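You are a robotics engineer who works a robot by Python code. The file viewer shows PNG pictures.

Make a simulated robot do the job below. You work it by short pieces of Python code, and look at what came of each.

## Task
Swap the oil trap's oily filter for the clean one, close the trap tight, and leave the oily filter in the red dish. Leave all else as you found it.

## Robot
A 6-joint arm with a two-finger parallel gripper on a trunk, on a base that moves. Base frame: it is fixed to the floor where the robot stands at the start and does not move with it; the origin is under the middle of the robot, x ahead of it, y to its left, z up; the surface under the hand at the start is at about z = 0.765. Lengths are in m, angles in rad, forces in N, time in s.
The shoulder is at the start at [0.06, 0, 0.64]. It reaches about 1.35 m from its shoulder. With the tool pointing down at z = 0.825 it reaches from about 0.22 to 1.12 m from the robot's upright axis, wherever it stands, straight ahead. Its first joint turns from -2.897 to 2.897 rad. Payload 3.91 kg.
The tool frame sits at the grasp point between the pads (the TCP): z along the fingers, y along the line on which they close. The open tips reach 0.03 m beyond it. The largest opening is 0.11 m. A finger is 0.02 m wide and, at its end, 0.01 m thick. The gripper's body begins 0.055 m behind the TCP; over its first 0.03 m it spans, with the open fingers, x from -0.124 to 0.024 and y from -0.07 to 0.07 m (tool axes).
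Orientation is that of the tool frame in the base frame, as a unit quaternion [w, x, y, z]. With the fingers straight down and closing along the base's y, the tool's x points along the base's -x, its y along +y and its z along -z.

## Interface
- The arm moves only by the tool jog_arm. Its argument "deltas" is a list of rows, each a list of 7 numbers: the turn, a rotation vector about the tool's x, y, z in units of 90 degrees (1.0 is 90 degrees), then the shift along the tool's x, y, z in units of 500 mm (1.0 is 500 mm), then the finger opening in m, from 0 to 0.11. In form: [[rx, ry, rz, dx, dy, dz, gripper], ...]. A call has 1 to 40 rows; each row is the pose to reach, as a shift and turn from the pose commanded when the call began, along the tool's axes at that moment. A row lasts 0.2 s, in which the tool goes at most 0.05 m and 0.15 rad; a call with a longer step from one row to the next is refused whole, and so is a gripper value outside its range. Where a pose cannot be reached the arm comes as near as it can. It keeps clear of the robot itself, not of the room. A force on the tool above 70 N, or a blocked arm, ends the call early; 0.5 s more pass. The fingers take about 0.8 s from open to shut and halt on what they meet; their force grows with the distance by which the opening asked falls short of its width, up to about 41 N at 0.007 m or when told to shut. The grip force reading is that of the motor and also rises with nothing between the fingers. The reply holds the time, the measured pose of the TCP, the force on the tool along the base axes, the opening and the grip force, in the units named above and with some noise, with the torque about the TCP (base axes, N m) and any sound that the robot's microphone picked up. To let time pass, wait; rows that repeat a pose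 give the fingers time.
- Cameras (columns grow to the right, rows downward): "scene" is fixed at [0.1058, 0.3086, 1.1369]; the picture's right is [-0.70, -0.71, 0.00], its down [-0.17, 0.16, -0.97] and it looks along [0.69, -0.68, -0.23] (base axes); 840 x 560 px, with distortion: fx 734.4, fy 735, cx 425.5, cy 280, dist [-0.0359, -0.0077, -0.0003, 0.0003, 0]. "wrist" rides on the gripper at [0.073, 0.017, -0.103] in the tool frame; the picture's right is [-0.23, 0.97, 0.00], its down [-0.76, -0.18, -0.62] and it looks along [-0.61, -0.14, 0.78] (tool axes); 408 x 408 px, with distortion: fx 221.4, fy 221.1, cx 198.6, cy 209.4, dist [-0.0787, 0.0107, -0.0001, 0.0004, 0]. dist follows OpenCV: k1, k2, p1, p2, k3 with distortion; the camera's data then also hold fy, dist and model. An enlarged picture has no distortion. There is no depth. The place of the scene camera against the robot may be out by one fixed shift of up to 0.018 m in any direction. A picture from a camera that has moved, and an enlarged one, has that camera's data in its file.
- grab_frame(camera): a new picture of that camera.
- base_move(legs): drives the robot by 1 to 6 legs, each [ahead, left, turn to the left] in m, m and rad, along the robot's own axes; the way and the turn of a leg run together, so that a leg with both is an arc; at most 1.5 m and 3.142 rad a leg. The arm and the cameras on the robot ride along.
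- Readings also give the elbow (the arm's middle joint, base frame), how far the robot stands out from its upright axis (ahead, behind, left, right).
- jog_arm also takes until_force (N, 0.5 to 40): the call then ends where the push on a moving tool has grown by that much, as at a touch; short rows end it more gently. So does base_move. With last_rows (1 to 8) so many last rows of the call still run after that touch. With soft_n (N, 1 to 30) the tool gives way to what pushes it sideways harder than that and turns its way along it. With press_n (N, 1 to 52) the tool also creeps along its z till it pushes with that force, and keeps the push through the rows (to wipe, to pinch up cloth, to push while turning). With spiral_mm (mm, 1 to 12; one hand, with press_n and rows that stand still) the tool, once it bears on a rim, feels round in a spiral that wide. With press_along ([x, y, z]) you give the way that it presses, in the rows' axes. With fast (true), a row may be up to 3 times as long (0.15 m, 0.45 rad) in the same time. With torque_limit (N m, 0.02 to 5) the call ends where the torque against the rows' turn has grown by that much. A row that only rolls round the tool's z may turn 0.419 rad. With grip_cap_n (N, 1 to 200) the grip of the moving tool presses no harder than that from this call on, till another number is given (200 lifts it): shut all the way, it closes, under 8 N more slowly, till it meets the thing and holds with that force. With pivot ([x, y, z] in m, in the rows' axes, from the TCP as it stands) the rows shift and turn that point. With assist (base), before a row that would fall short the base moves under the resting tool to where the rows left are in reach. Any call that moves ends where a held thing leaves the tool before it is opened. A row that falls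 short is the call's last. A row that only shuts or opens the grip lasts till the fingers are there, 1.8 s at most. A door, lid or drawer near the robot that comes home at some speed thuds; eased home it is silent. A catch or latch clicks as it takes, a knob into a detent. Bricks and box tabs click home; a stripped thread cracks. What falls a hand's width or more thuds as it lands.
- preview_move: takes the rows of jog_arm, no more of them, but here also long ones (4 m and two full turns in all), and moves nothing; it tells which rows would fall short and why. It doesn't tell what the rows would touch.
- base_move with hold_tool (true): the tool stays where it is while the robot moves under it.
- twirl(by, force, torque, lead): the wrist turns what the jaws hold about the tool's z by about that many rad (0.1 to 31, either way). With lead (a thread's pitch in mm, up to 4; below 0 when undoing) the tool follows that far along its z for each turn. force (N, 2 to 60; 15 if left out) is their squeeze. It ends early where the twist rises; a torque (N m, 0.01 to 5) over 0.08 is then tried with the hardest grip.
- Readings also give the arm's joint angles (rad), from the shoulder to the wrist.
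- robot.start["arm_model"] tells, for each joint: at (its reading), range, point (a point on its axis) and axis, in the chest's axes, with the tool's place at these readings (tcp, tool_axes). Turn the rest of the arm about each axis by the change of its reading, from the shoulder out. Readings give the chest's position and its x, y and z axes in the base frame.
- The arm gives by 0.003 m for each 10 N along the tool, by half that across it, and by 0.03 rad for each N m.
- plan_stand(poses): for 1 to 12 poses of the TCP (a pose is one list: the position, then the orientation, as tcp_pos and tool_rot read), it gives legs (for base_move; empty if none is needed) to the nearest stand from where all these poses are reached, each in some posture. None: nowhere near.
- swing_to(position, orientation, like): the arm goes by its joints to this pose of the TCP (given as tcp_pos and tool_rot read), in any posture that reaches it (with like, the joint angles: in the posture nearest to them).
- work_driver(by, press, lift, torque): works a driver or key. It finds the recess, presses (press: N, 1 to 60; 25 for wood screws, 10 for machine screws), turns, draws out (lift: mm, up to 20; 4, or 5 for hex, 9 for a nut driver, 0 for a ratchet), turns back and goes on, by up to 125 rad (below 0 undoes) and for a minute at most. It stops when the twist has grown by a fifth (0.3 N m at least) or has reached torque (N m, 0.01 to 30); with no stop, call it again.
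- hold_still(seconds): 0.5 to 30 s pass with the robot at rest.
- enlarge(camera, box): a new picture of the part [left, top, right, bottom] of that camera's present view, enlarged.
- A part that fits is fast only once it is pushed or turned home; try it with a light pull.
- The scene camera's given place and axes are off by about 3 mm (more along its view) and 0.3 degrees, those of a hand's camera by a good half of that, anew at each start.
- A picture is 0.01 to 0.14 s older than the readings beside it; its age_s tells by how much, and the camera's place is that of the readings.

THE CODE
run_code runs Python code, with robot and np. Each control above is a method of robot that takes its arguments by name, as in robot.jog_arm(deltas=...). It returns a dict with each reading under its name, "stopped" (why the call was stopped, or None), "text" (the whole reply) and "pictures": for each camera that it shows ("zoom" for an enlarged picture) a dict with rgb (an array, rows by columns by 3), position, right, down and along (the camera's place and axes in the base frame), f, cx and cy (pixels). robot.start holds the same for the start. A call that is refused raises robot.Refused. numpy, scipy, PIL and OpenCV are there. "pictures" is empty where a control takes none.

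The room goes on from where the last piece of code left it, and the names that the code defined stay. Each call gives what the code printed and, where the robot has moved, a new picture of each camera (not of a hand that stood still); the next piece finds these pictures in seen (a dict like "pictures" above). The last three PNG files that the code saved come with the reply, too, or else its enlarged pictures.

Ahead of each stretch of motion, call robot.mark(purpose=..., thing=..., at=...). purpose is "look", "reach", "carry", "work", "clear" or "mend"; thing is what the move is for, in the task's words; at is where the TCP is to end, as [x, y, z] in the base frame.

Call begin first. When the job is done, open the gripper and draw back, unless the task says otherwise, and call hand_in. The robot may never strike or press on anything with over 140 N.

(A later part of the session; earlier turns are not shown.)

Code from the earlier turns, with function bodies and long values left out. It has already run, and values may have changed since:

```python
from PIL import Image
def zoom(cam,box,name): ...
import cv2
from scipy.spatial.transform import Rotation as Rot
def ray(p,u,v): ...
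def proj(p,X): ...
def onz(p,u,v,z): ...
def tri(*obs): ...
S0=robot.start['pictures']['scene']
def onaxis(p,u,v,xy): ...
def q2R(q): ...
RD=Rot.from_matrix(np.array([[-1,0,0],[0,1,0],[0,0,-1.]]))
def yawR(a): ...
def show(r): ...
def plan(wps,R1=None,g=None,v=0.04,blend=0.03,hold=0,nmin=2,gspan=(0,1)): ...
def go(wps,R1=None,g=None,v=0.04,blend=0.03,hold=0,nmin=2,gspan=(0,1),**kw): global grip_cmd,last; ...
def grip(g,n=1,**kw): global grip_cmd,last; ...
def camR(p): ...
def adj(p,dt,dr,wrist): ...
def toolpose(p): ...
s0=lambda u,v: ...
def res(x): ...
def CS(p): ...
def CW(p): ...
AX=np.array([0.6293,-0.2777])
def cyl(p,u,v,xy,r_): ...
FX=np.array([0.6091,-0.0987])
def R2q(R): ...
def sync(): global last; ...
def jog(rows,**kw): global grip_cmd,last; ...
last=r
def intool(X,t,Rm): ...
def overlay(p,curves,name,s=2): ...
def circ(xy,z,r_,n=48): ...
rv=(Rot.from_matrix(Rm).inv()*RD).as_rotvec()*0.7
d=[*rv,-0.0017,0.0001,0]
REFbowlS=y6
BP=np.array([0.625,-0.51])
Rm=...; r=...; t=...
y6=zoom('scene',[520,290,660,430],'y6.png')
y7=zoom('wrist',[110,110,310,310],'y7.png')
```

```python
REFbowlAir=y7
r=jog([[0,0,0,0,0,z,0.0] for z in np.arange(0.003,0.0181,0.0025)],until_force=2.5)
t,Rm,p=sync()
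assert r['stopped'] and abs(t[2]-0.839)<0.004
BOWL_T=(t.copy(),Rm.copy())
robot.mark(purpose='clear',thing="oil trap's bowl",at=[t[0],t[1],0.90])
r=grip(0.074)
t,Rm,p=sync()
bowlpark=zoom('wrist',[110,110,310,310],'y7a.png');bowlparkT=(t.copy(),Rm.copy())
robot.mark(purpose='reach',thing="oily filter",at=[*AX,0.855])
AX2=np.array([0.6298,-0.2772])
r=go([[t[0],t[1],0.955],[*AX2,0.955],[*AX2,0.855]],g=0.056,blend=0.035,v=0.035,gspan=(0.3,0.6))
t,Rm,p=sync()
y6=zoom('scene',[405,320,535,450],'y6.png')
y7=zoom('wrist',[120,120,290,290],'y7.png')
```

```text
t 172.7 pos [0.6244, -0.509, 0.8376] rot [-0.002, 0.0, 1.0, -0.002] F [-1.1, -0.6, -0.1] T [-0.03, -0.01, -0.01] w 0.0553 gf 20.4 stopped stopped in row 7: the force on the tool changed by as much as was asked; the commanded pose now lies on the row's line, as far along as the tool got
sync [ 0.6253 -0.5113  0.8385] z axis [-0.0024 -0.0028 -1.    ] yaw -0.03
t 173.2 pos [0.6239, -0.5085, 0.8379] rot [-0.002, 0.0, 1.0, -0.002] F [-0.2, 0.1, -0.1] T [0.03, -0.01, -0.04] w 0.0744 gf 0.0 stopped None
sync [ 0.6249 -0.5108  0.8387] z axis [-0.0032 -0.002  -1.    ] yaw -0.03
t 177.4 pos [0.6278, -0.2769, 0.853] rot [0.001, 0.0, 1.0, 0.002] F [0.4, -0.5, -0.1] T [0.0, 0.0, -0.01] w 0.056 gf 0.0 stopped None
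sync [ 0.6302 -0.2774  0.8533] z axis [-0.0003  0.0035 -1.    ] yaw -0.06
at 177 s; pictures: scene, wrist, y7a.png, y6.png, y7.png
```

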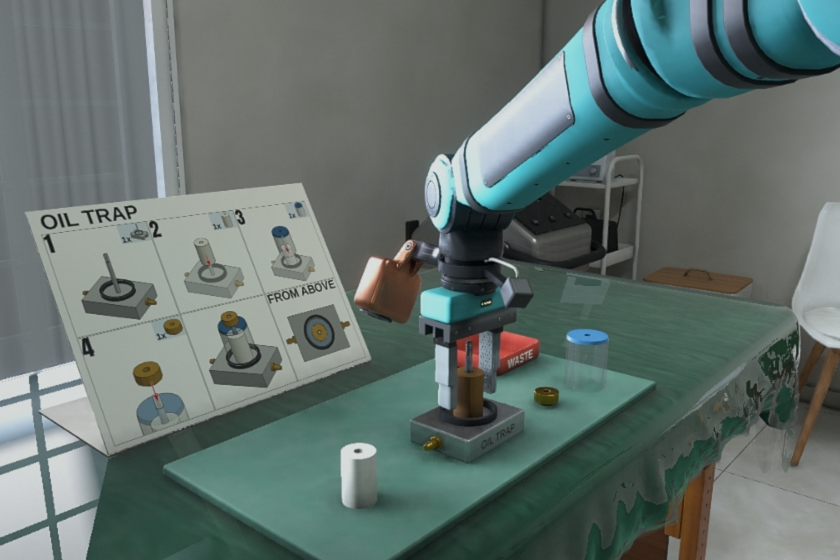

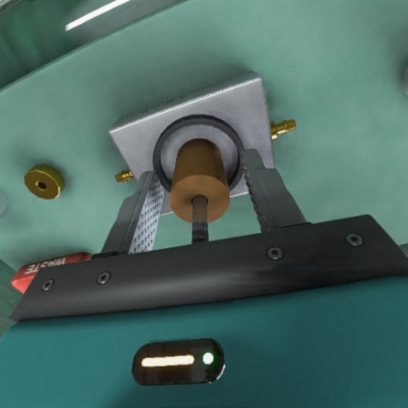

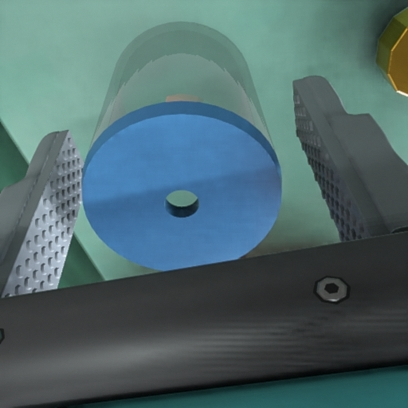

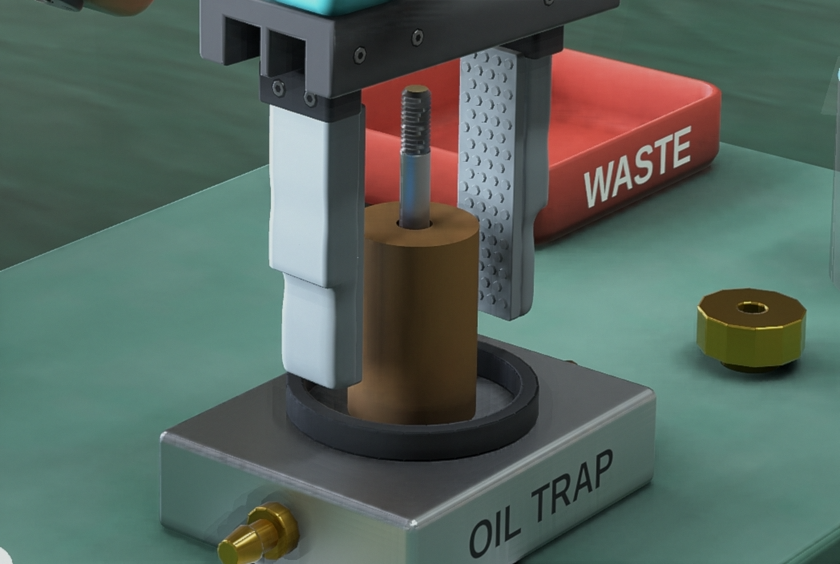

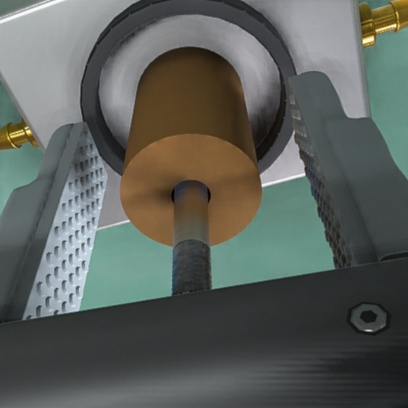

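```python
o,d_=ray(CS(S0),303,183);print('card top',o+d_*((-0.375-o[1])/d_[1]))
r=jog([[0,0,0,0,0,0,g_] for g_ in (0.040,0.0,0.0,0.0)],grip_cap_n=15)
t,Rm,p=sync()
REFfil=zoom('wrist',[120,120,290,290],'y7a.png');REFfilT=(t.copy(),Rm.copy())
REFfilS=zoom('scene',[405,320,535,450],'y6a.png')
assert 0.03<r['gripper_width']<0.036
DP=np.array([0.777,-0.496])
robot.mark(purpose='carry',thing="oily filter",at=[*DP,0.83])
r=jog([[0,0,0,0,0,-z,0.0] for z in (0.003,0.008,0.013,0.018)],until_force=12)
if r['stopped'] is None:
    t,Rm,p=sync()
    r=go([[t[0],t[1],0.99],[DP[0],DP[1],0.97],[DP[0],DP[1],0.842]],g=0.0,blend=0.03,v=0.035)
    t,Rm,p=sync()
y6=zoom('scene',[425,290,565,400],'y6.png')
y7=zoom('wrist',[120,120,290,290],'y7.png')
y8=zoom('scene',[405,320,535,450],'y8.png')
```

```text
card top [ 1.0796 -0.375   1.0288]
t 180.0 pos [0.6283, -0.2771, 0.853] rot [0.0, 0.0, 1.0, 0.002] F [0.1, 0.3, 1.1] T [0.0, 0.03, 0.01] w 0.0334 gf 12.3 stopped None
sync [ 0.6308 -0.277   0.8543] z axis [-0.0002  0.0049 -1.    ] yaw 0.01
t 181.3 pos [0.6284, -0.2787, 0.8721] rot [-0.001, -0.001, 1.0, 0.002] F [2.4, 1.6, -0.6] T [0.0, 0.02, -0.02] w 0.0334 gf 12.1 stopped None
sync [ 0.6309 -0.2793  0.8721] z axis [-0.0022  0.0042 -1.    ] yaw 0.12
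t 185.8 pos [0.777, -0.4949, 0.8442] rot [0.0, 0.001, 1.0, -0.003] F [-0.7, 0.0, 0.5] T [-0.03, 0.01, 0.03] w 0.0334 gf 11.9 stopped None
sync [ 0.7761 -0.4929  0.8443] z axis [ 0.0002 -0.0037 -1.    ] yaw 0.02
at 186 s; pictures: scene, wrist, y6.png, y7.png, y8.png
```

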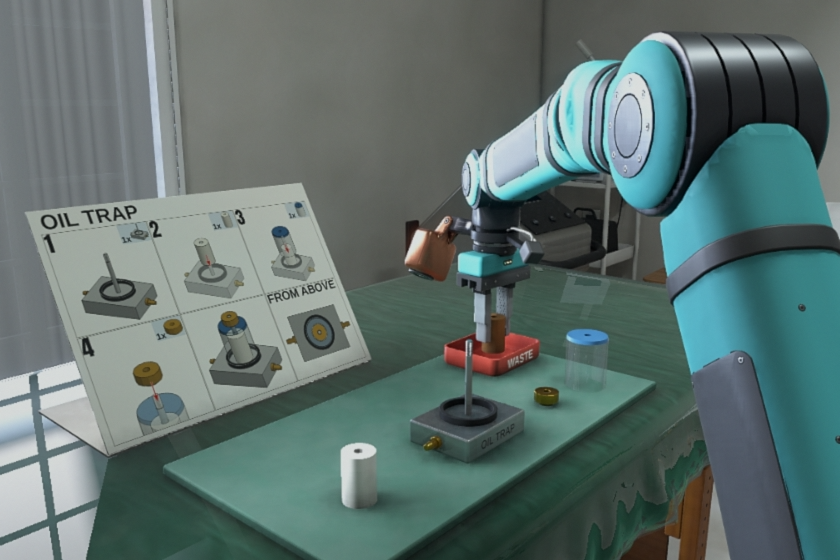

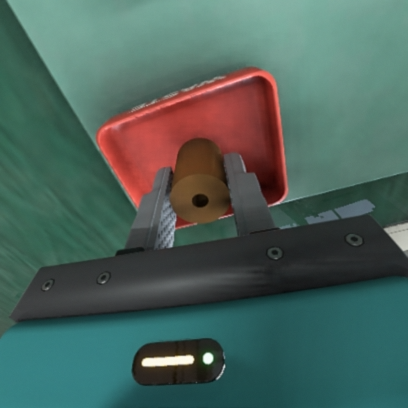

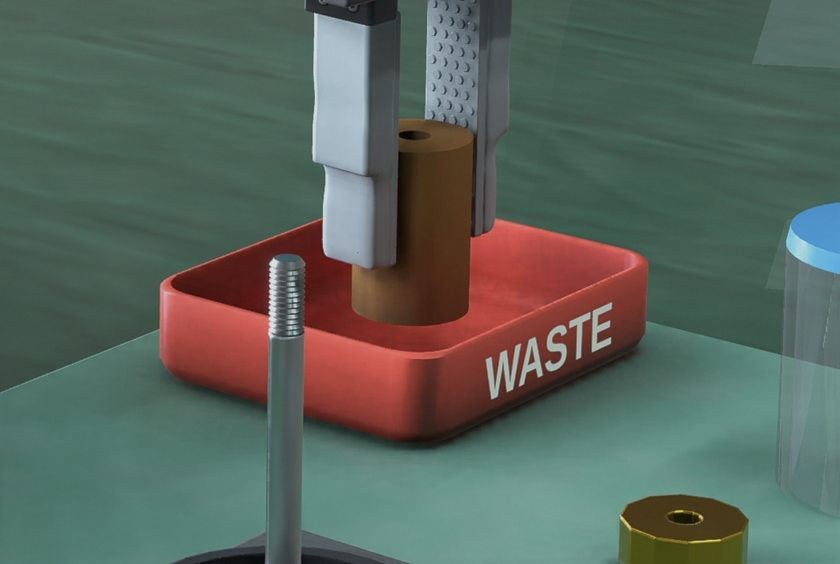

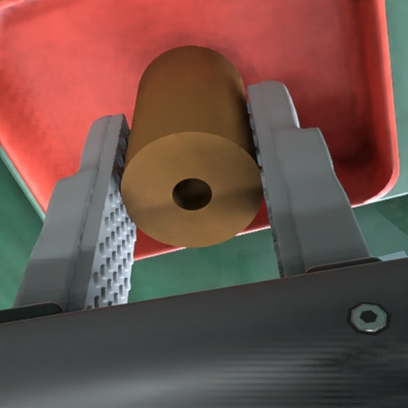

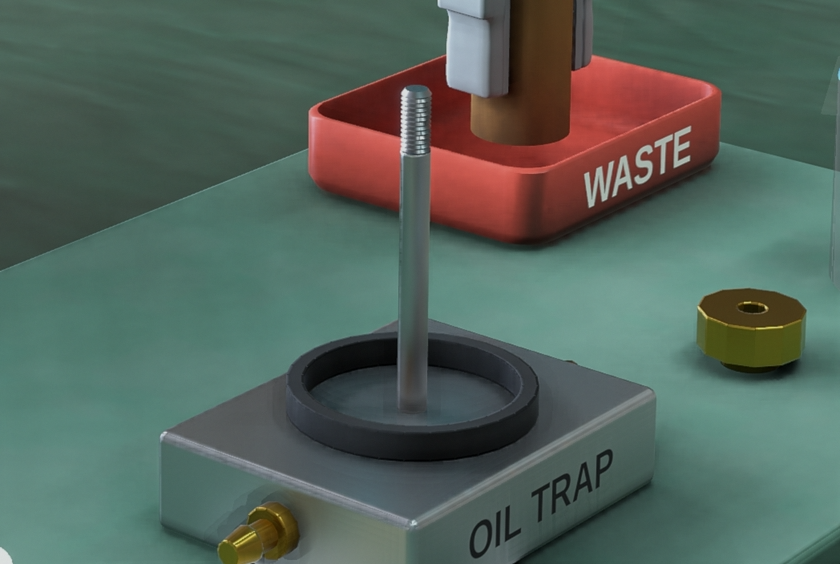

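```python
REFfilAir=y7;RODS=y8
r=jog([[0,0,0,0,0,z,0.0] for z in np.arange(0.004,0.0241,0.003)],until_force=2.5)
t,Rm,p=sync()
assert r['stopped'] and abs(t[2]-0.829)<0.006
robot.mark(purpose='clear',thing="oily filter",at=[t[0],t[1],0.90])
r=grip(0.05)
t,Rm,p=sync()
robot.mark(purpose='reach',thing="clean filter",at=[*FX,0.827])
r=go([[t[0],t[1],0.955],[FX[0]+0.0008,FX[1],0.955],[FX[0]+0.0008,FX[1],0.827]],g=0.056,blend=0.045,v=0.04,gspan=(0.3,0.6))
t,Rm,p=sync()
y6=zoom('scene',[295,395,425,520],'y6.png')
y7=zoom('wrist',[120,120,290,290],'y7.png')
```

```text
t 187.6 pos [0.7758, -0.4935, 0.8296] rot [0.0, 0.001, 1.0, -0.002] F [0.5, 0.2, 0.0] T [0.01, 0.0, 0.0] w 0.0334 gf 12.1 stopped stopped in row 6: the force on the tool changed by as much as was asked; the commanded pose now lies on the row's line, as far along as the tool got
sync [ 0.7771 -0.4936  0.8305] z axis [ 0.0006 -0.0018 -1.    ] yaw 0.02
t 188.1 pos [0.7759, -0.4936, 0.8297] rot [0.0, -0.001, 1.0, -0.001] F [-0.3, -0.4, 0.3] T [0.01, -0.04, 0.03] w 0.0505 gf 0.0 stopped None
sync [ 0.7773 -0.4938  0.8307] z axis [-0.0005 -0.0007 -1.    ] yaw 0.02
t 193.5 pos [0.6093, -0.0983, 0.8249] rot [0.003, 0.0, 1.0, -0.001] F [-0.6, 0.6, 1.1] T [0.0, -0.02, -0.02] w 0.0555 gf 0.1 stopped None
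sync [ 0.609  -0.0981  0.8259] z axis [ 0.0029 -0.002  -1.    ] yaw -0.01
at 193 s; pictures: scene, wrist, y6.png, y7.png
```

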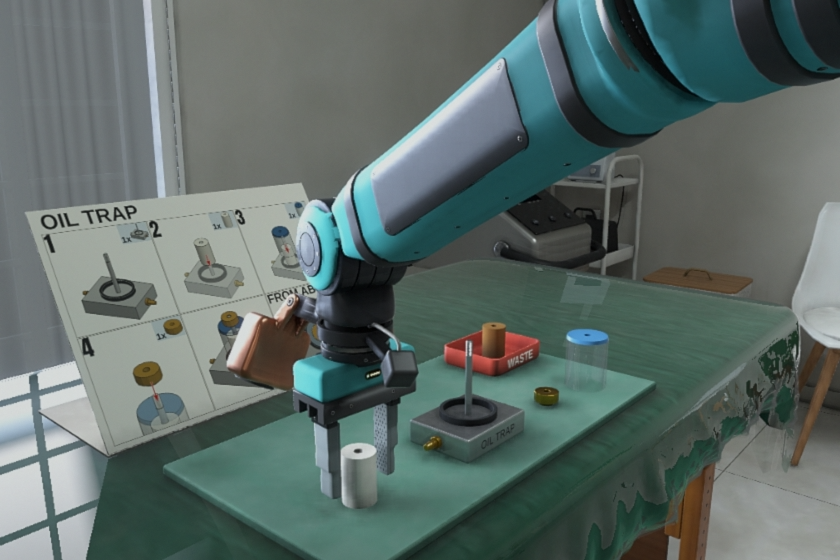

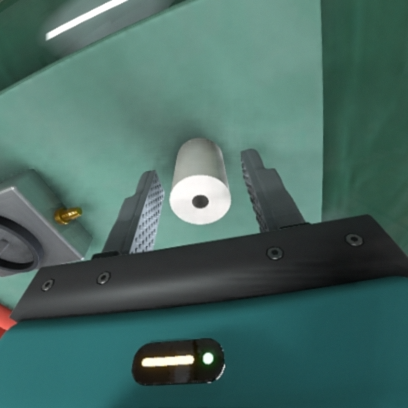

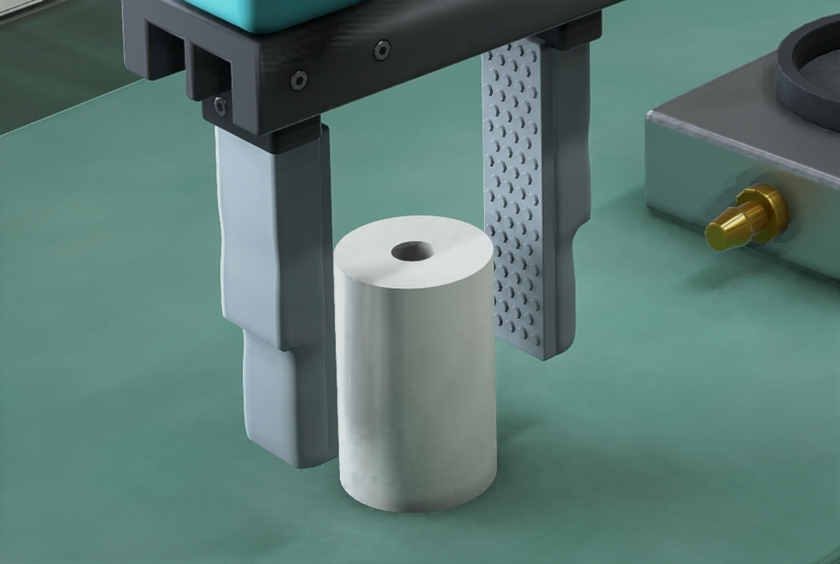

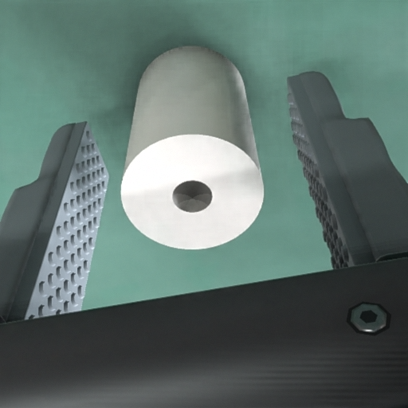

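```python
r=jog([[0,0,0,0,0,0,g_] for g_ in (0.040,0.0,0.0,0.0)],grip_cap_n=20)
t,Rm,p=sync()
assert 0.03<r['gripper_width']<0.036
robot.mark(purpose='carry',thing="clean filter",at=[*AX2,0.853])
r=go([[t[0],t[1],0.968],[*AX2,0.975],[*AX2,0.950]],g=0.0,blend=0.04,v=0.033)
t,Rm,p=sync()
y6=zoom('scene',[420,280,520,374],'y6.png')
y7=zoom('wrist',[140,70,260,230],'y7.png')
y8=zoom('wrist',[165,85,235,155],'y8.png')
```

```text
t 195.6 pos [0.6089, -0.0983, 0.8246] rot [0.004, 0.0, 1.0, -0.003] F [0.0, 1.2, 3.2] T [0.13, -0.02, -0.01] w 0.0334 gf 19.7 stopped None
sync [ 0.6101 -0.0986  0.8254] z axis [ 0.0068 -0.0037 -1.    ] yaw 0.04
t 199.9 pos [0.6274, -0.2764, 0.9491] rot [-0.002, -0.001, 1.0, 0.0] F [-1.6, 0.3, 1.4] T [0.05, -0.01, -0.01] w 0.0334 gf 19.9 stopped None
sync [ 0.6271 -0.2773  0.9503] z axis [-0.0047  0.0003 -1.    ] yaw 0.1
at 200 s; pictures: scene, wrist, y6.png, y7.png, y8.png
```

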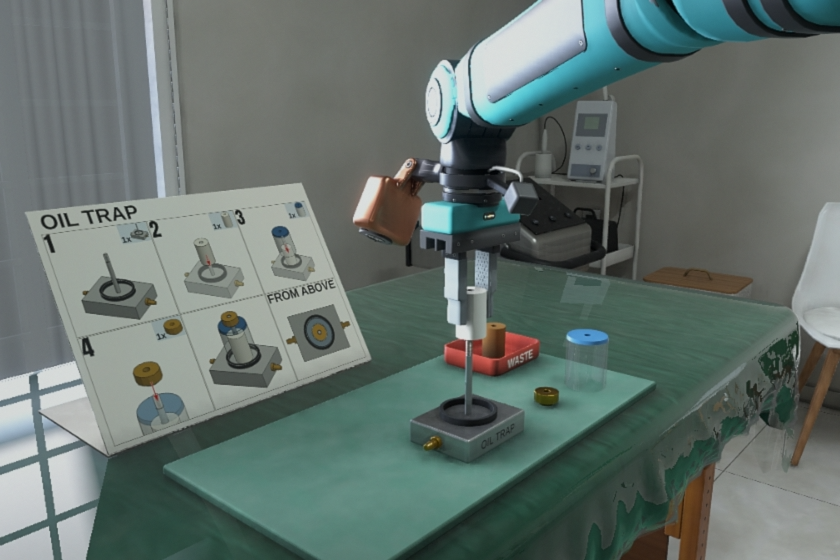

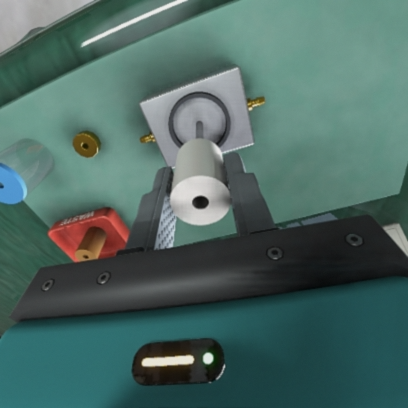

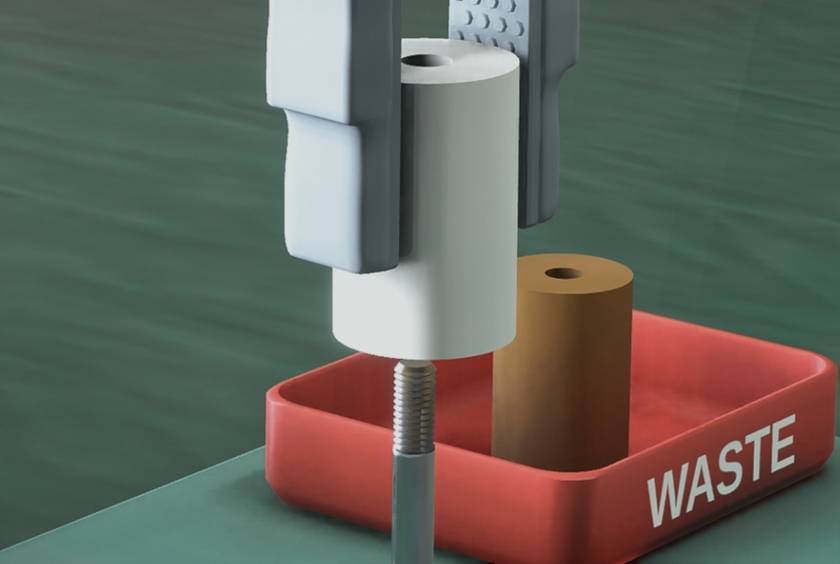

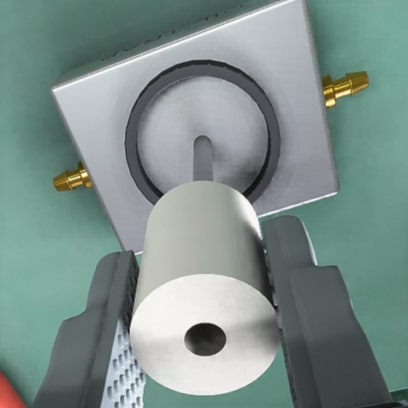

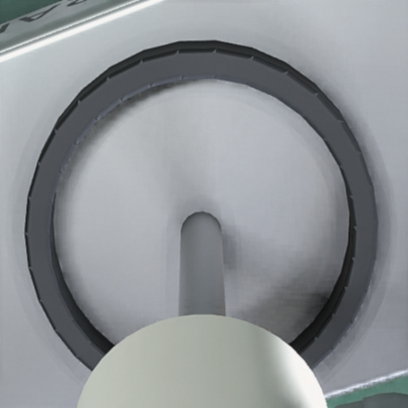

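```python
print(cyl(CS(y6),423,360,np.array([0.6271,-0.2773]),0.017))
def step(dw,rvw=(0,0,0),n=2,g=0.0,**kw):
    R0=q2R(last['tool_rot']).inv()
    d=R0.apply(dw);rv=R0.apply(rvw)
    return jog([[*(rv*k/n),*(d*k/n),g] for k in range(1,n+1)],**kw)
r=step([0.0023,-0.0004,-0.003],[0,-0.004,0],n=2)
t,Rm,p=sync()
y6=zoom('scene',[420,280,520,374],'y6.png')
y8=zoom('wrist',[165,85,235,155],'y8.png')
```

```text
[ 0.6159 -0.2645  0.8996]
t 200.7 pos [0.6298, -0.2772, 0.9447] rot [-0.002, -0.001, 1.0, 0.0] F [0.4, -0.6, -0.2] T [0.01, 0.0, 0.01] w 0.0334 gf 19.8 stopped None
sync [ 0.6316 -0.277   0.9465] z axis [-0.0041  0.0027 -1.    ] yaw -0.01
at 201 s; pictures: scene, wrist, y6.png, y8.png
```

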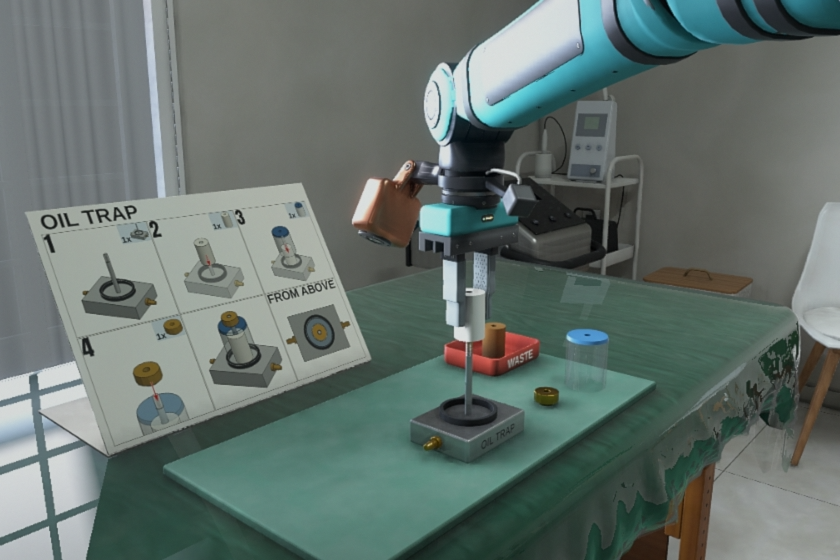

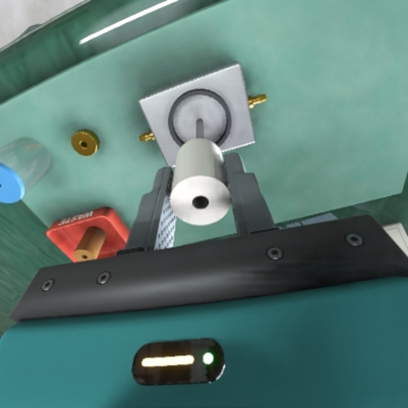

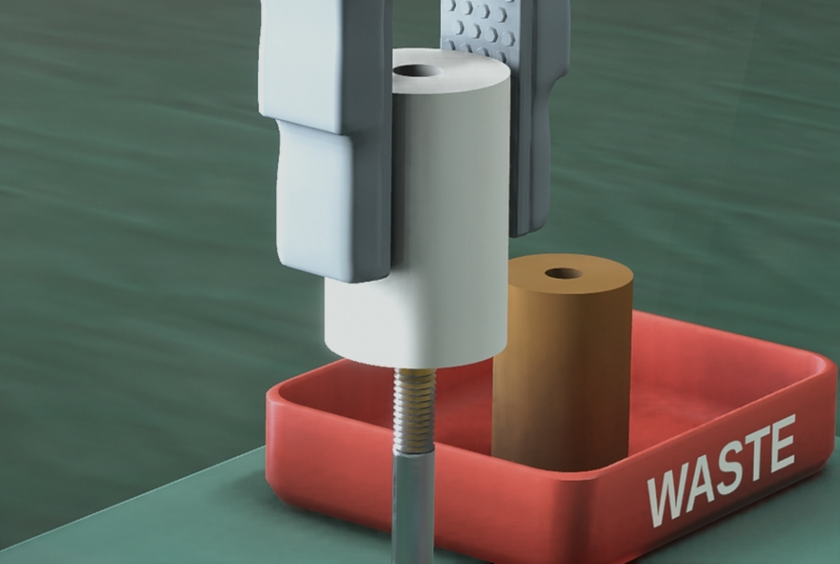

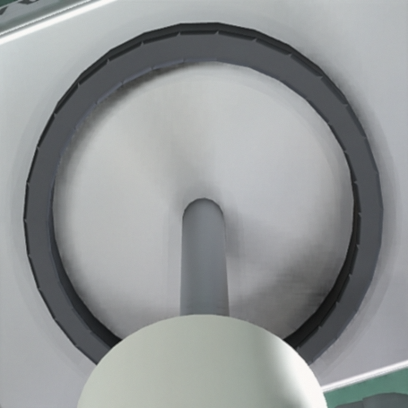

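```python
R0=q2R(last['tool_rot']).inv()
rows=[[0,0,0,*R0.apply([0,0.0001,-z]),0.0] for z in np.arange(0.003,0.0301,0.0045)]
r=jog(rows,until_force=5)
t,Rm,p=sync()
y6=zoom('scene',[420,290,520,384],'y6.png')
y8=zoom('wrist',[120,70,280,230],'y8.png')
```

```text
t 202.6 pos [0.6303, -0.2758, 0.9163] rot [-0.002, -0.001, 1.0, 0.0] F [-0.5, -0.3, 0.2] T [0.01, 0.02, 0.0] w 0.0333 gf 19.9 stopped None
sync [ 0.6313 -0.2773  0.9172] z axis [-0.0054  0.0025 -1.    ] yaw 0.04
at 203 s; pictures: scene, wrist, y6.png, y8.png
```

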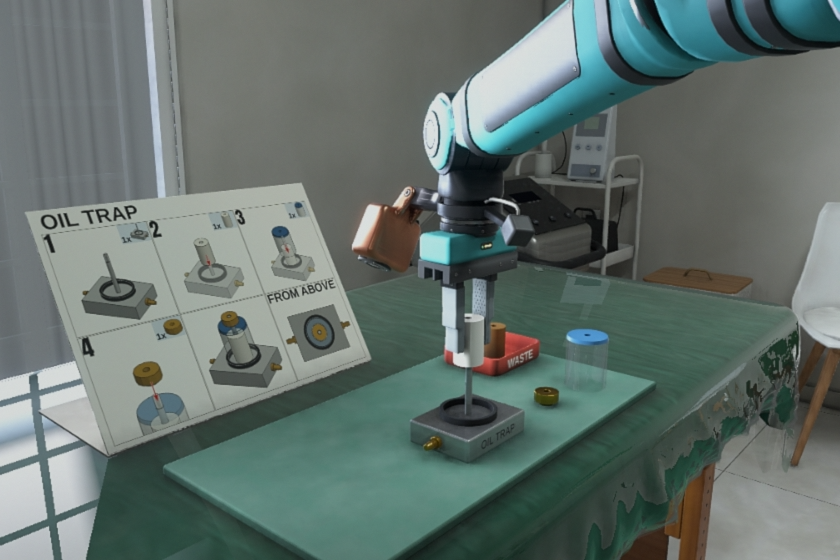

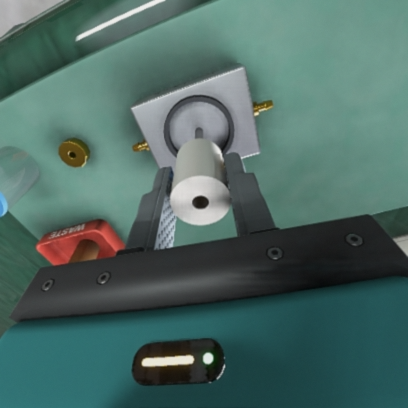

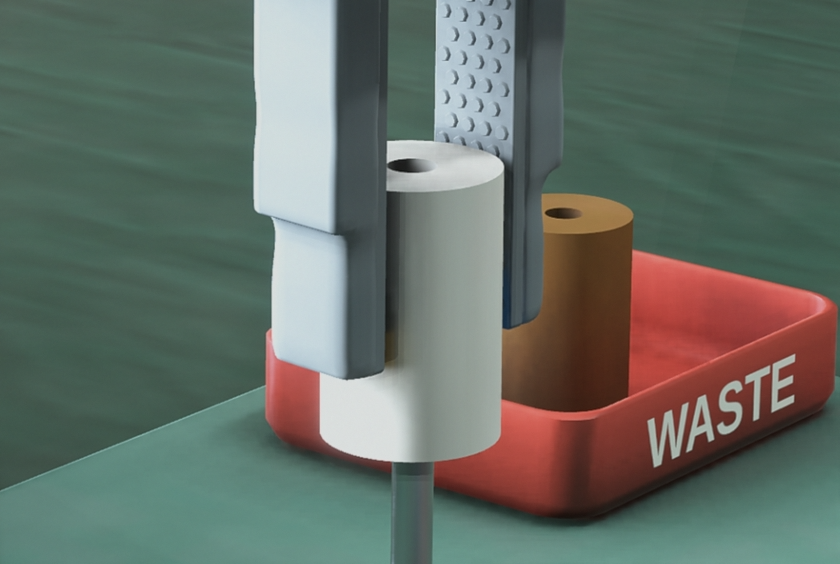

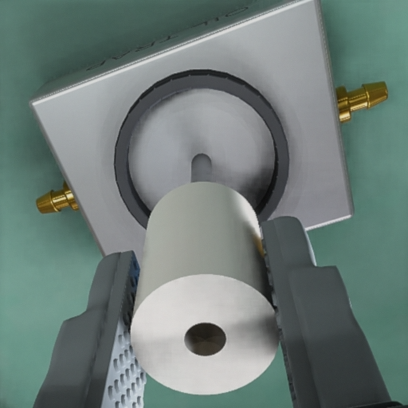

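```python
zs=list(np.arange(0.005,0.056,0.005))+list(np.arange(0.058,0.071,0.002))
rows=[[0,0,0,0.0004*min(1,z/0.02),0,z,0.0] for z in zs]
r=jog(rows,until_force=6)
t,Rm,p=sync()
y6=zoom('scene',[405,320,535,450],'y6.png')
y7=zoom('wrist',[120,120,290,290],'y7.png')
```

```text
t 206.5 pos [0.6294, -0.2773, 0.8532] rot [-0.001, -0.001, 1.0, 0.0] F [-1.5, 0.5, 1.4] T [0.02, -0.03, 0.0] w 0.0333 gf 20.0 stopped stopped in row 17: the force on the tool changed by as much as was asked; the commanded pose now lies on the row's line, as far along as the tool got
sync [ 0.6303 -0.2767  0.8535] z axis [-0.0035  0.0017 -1.    ] yaw -0.03
at 207 s; pictures: scene, wrist, y6.png, y7.png
```

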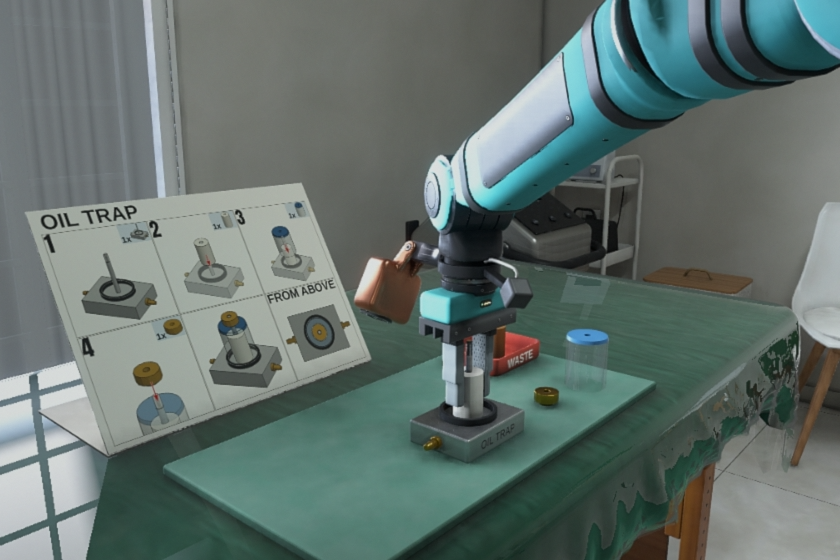

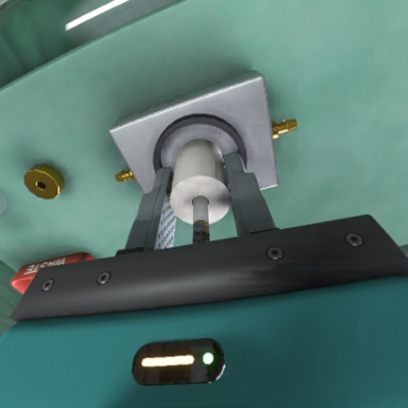

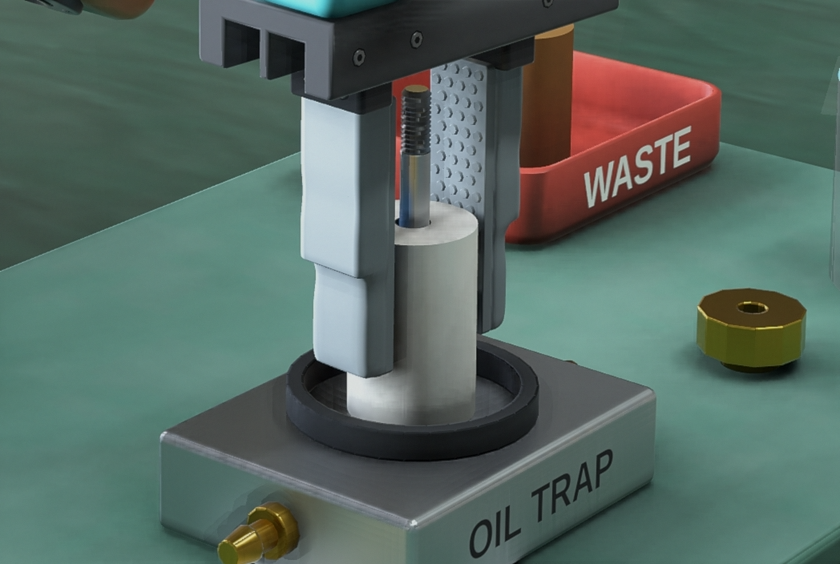

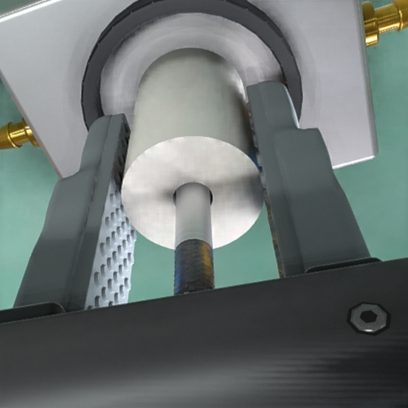

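```python
robot.mark(purpose='clear',thing="clean filter",at=[t[0],t[1],0.94])
r=grip(0.052)
t,Rm,p=sync()
BX=np.array([0.625,-0.5108])
robot.mark(purpose='reach',thing="oil trap's bowl",at=[*BX,0.8385])
r=go([[t[0],t[1],0.96],[*BX,0.955],[*BX,0.8385]],g=0.078,blend=0.03,v=0.035,gspan=(0.2,0.55))
t,Rm,p=sync()
y7=zoom('wrist',[110,110,310,310],'y7.png')
y6=zoom('scene',[405,320,535,450],'y6.png')
```

```text
t 207.2 pos [0.6298, -0.2775, 0.8532] rot [-0.001, -0.001, 1.0, 0.0] F [-0.8, 0.1, 0.7] T [0.01, 0.0, -0.01] w 0.0521 gf 0.0 stopped None
sync [ 0.6307 -0.277   0.8534] z axis [-0.0043  0.0025 -1.    ] yaw -0.03
t 211.4 pos [0.6244, -0.5127, 0.8387] rot [0.001, 0.0, 1.0, -0.001] F [-0.8, 0.7, 0.3] T [-0.01, 0.02, 0.0] w 0.0783 gf 0.0 stopped None
sync [ 0.6257 -0.5112  0.8381] z axis [-0.0003  0.0011 -1.    ] yaw 0.08
at 211 s; pictures: scene, wrist, y7.png, y6.png
```

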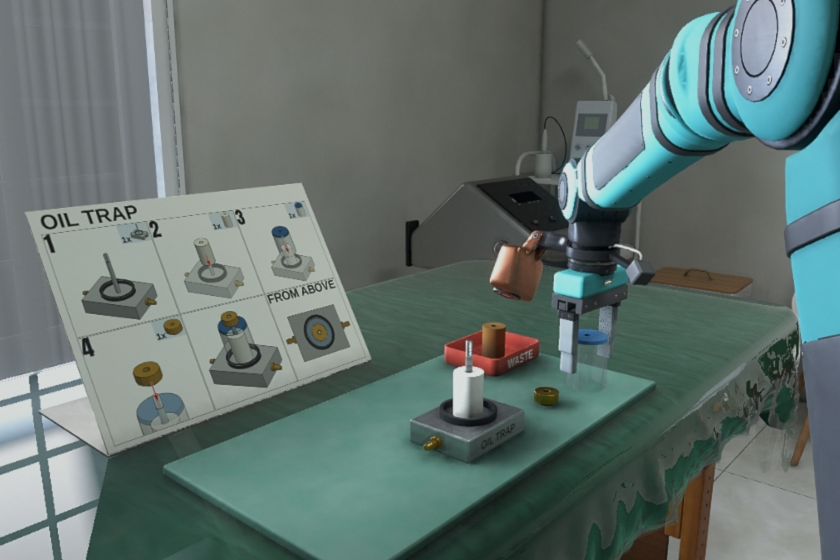

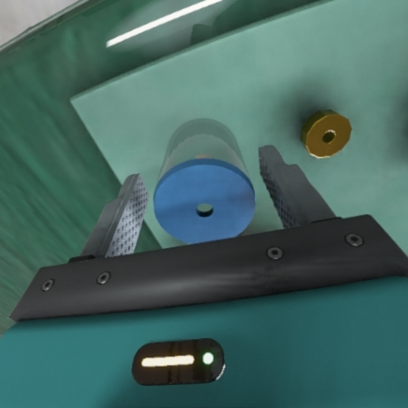

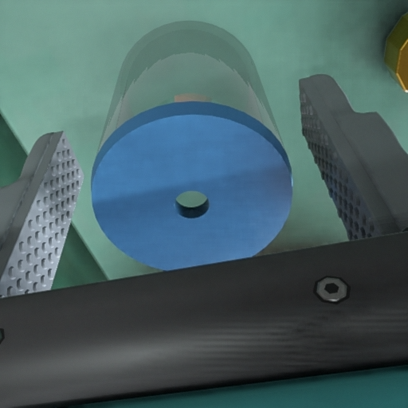

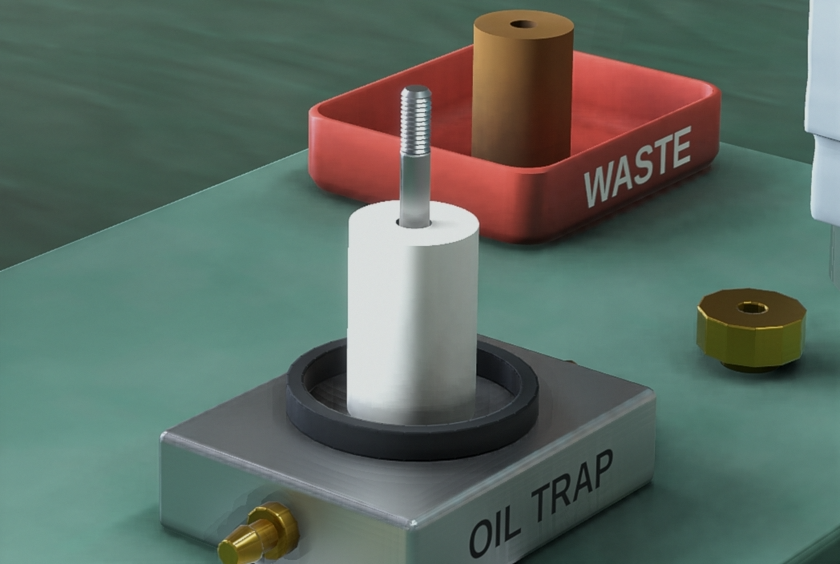

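```python
d=[0,0,0,-0.0004,0.0019,0]
r=jog([d+[0.066],d+[0.059],d+[0.0],d+[0.0],d+[0.0]],grip_cap_n=20)
t,Rm,p=sync()
assert 0.052<r['gripper_width']<0.058
robot.mark(purpose='carry',thing="oil trap's bowl",at=[*AX2,0.866])
r=go([[t[0],t[1],0.995],[*AX2,1.0],[*AX2,0.894]],g=0.0,blend=0.028,v=0.033)
t,Rm,p=sync()
y6=zoom('scene',[415,305,525,425],'y6.png')
y7=zoom('wrist',[110,100,310,300],'y7.png')
y8=zoom('wrist',[166,172,234,240],'y8.png')
```

```text
t 213.4 pos [0.6248, -0.5097, 0.8383] rot [0.002, -0.001, 1.0, -0.003] F [-0.4, -1.1, 0.4] T [0.01, -0.02, -0.02] w 0.0557 gf 20.2 stopped None
sync [ 0.6253 -0.5099  0.8376] z axis [ 0.0026 -0.0023 -1.    ] yaw 0.04
t 218.3 pos [0.6301, -0.2764, 0.8946] rot [0.002, -0.001, 1.0, -0.003] F [0.6, -0.4, -0.1] T [-0.01, 0.02, 0.0] w 0.0557 gf 20.2 stopped None
sync [ 0.6318 -0.2765  0.8957] z axis [ 0.0021 -0.0018 -1.    ] yaw 0.04
at 218 s; pictures: scene, wrist, y6.png, y7.png, y8.png
```

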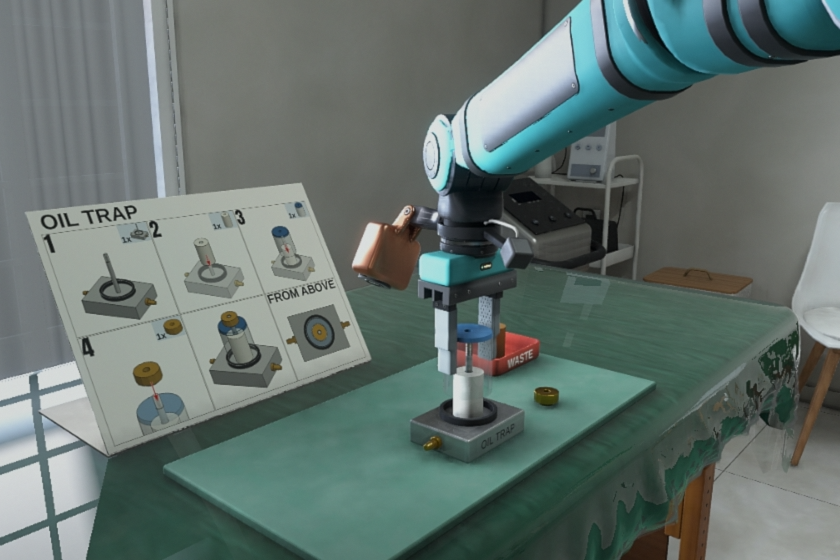

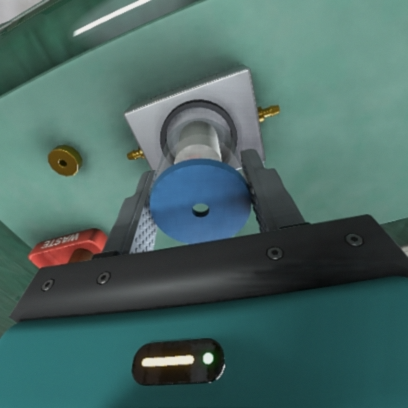

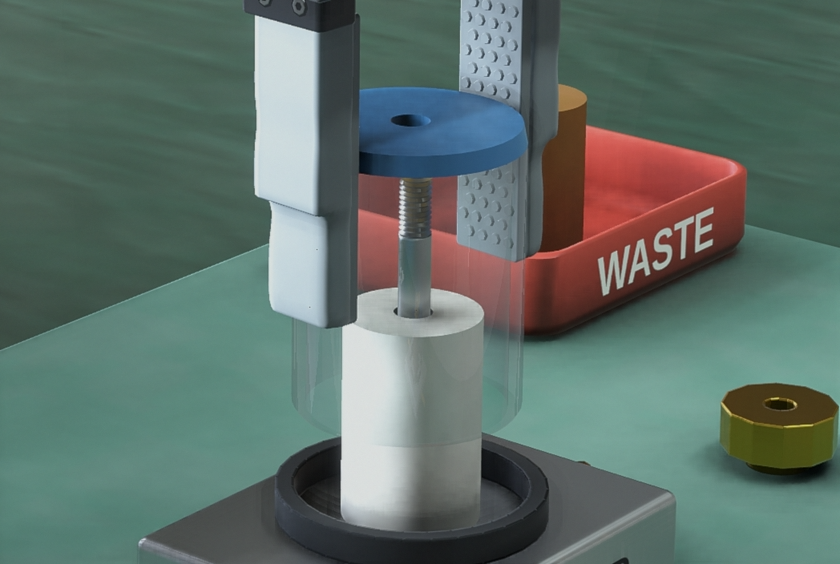

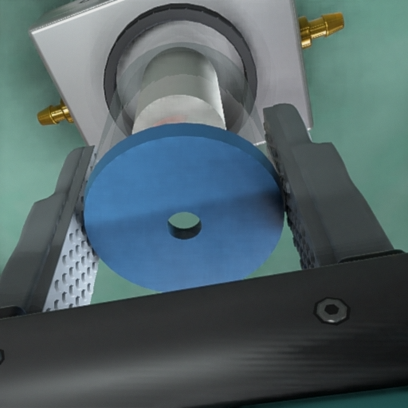

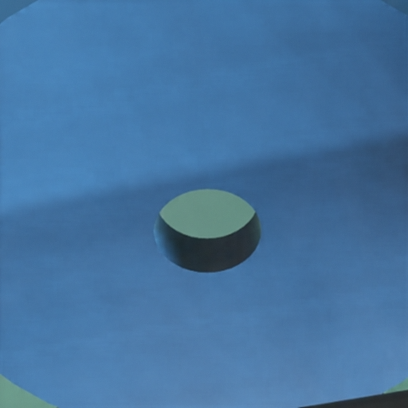

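```python
def fitc(p,uv,z):
    P=np.array([onz(p,u,v,z)[:2] for u,v in uv]);A=np.c_[2*P,np.ones(len(P))];s=np.linalg.lstsq(A,(P**2).sum(1),rcond=None)[0]
    return s[:2],np.sqrt(s[2]+s[:2]@s[:2])
H,_=tri((CW(y8),207,230.5),(CS(y6),411,121));print('hole',H,_,intool(H,t,Rm))
y9=zoom('wrist',[155,92,245,182],'y9.png')
overlay(CW(y9),[circ(AX2,0.8114,0.0335),circ(AX2,0.8114,0.0287),circ(AX2,0.8556,0.017)],'o.png')
print(proj(CS(y6),[*AX2,H[2]]),proj(CS(y6),[*AX2,0.8755]),proj(CS(y6),[*AX,H[2]]),proj(CS(y6),[*AX,0.8755]))
```

```text
hole [ 0.6319 -0.2769  0.9044] [array([0.0006, 0.0004, 0.0004]), array([-0.0006, -0.0004, -0.0004])] [-0.0001 -0.0004 -0.0087]
[415.1026 120.6316] [413.2066 235.5833] [418.0716 120.6468] [416.1516 235.5992]
at 218 s; pictures: y9.png, o.png
```

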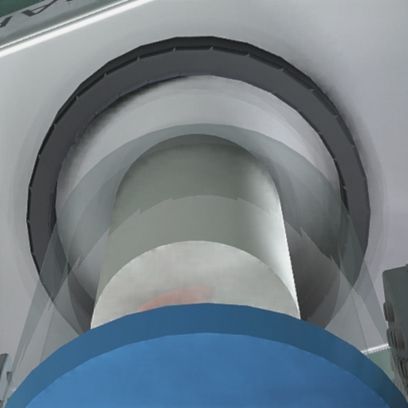

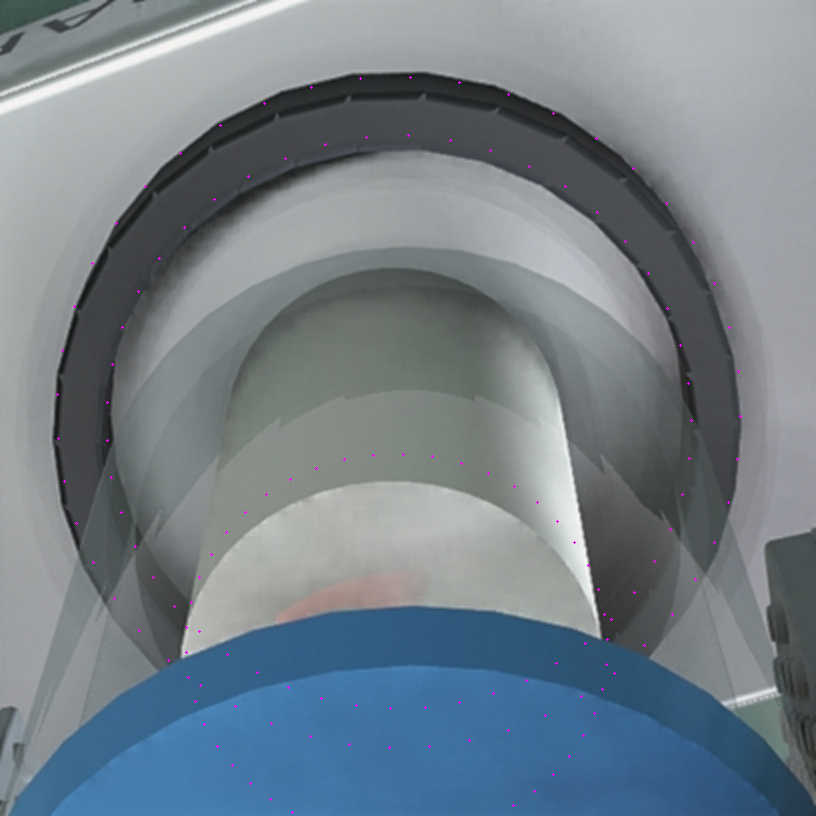

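```python
r=step([-0.0005,-0.0011,-0.0035],n=2)
t,Rm,p=sync()
y6=zoom('scene',[415,305,525,425],'y6.png')
y8=zoom('wrist',[166,172,234,240],'y8.png')
y9=zoom('wrist',[155,92,245,182],'y9.png')
```

```text
t 218.9 pos [0.6293, -0.2766, 0.8917] rot [0.002, -0.001, 1.0, -0.002] F [0.7, -0.9, 0.3] T [-0.01, -0.01, -0.02] w 0.0557 gf 20.7 stopped None
sync [ 0.6299 -0.2774  0.8914] z axis [ 0.0006 -0.001  -1.    ] yaw 0.01
at 219 s; pictures: scene, wrist, y6.png, y8.png, y9.png
```

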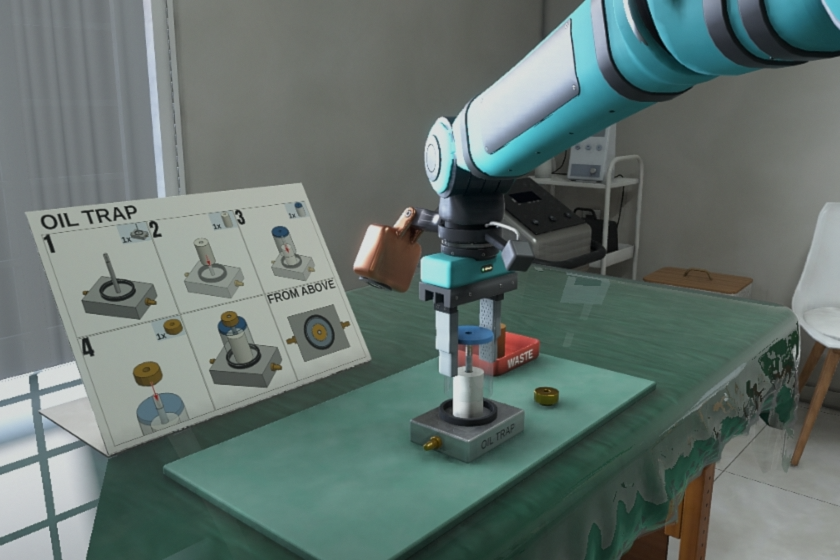

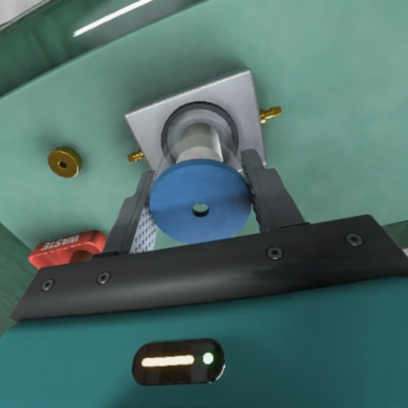

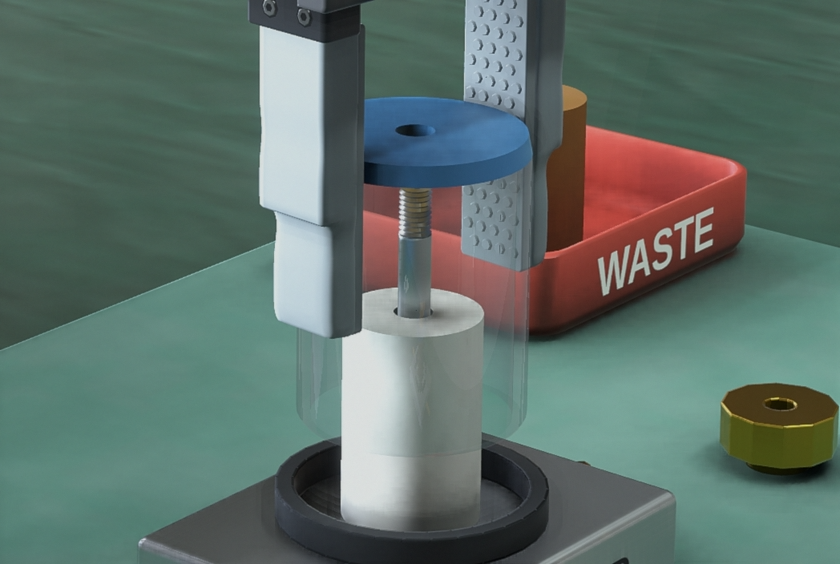

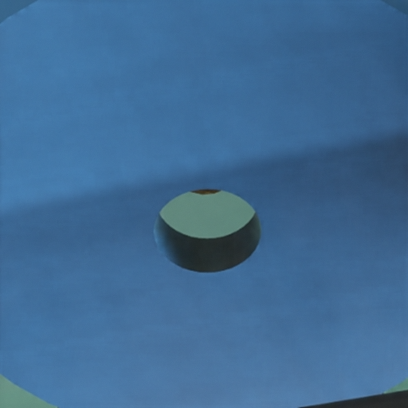

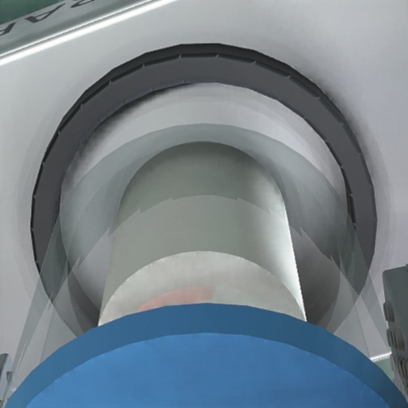

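```python
zs=np.arange(0.003,0.0331,0.0025)
r=jog([[0,0,0,0,0,z,0.0] for z in zs],until_force=7)
t,Rm,p=sync()
y6=zoom('scene',[405,310,535,440],'y6.png')
y7=zoom('wrist',[110,110,310,310],'y7.png')
Image.fromarray(REFbowlS['rgb']).save('ref.png')
```

```text
t 221.9 pos [0.6289, -0.2773, 0.8661] rot [0.002, -0.001, 1.0, -0.002] F [0.0, -0.1, 2.8] T [0.03, 0.02, 0.01] w 0.0557 gf 20.1 stopped stopped in row 13: the force on the tool changed by as much as was asked; the commanded pose now lies on the row's line, as far along as the tool got
sync [ 0.6304 -0.2785  0.8661] z axis [ 0.0007 -0.0021 -1.    ] yaw 0.04
at 222 s; pictures: scene, wrist, y6.png, y7.png, ref.png
```

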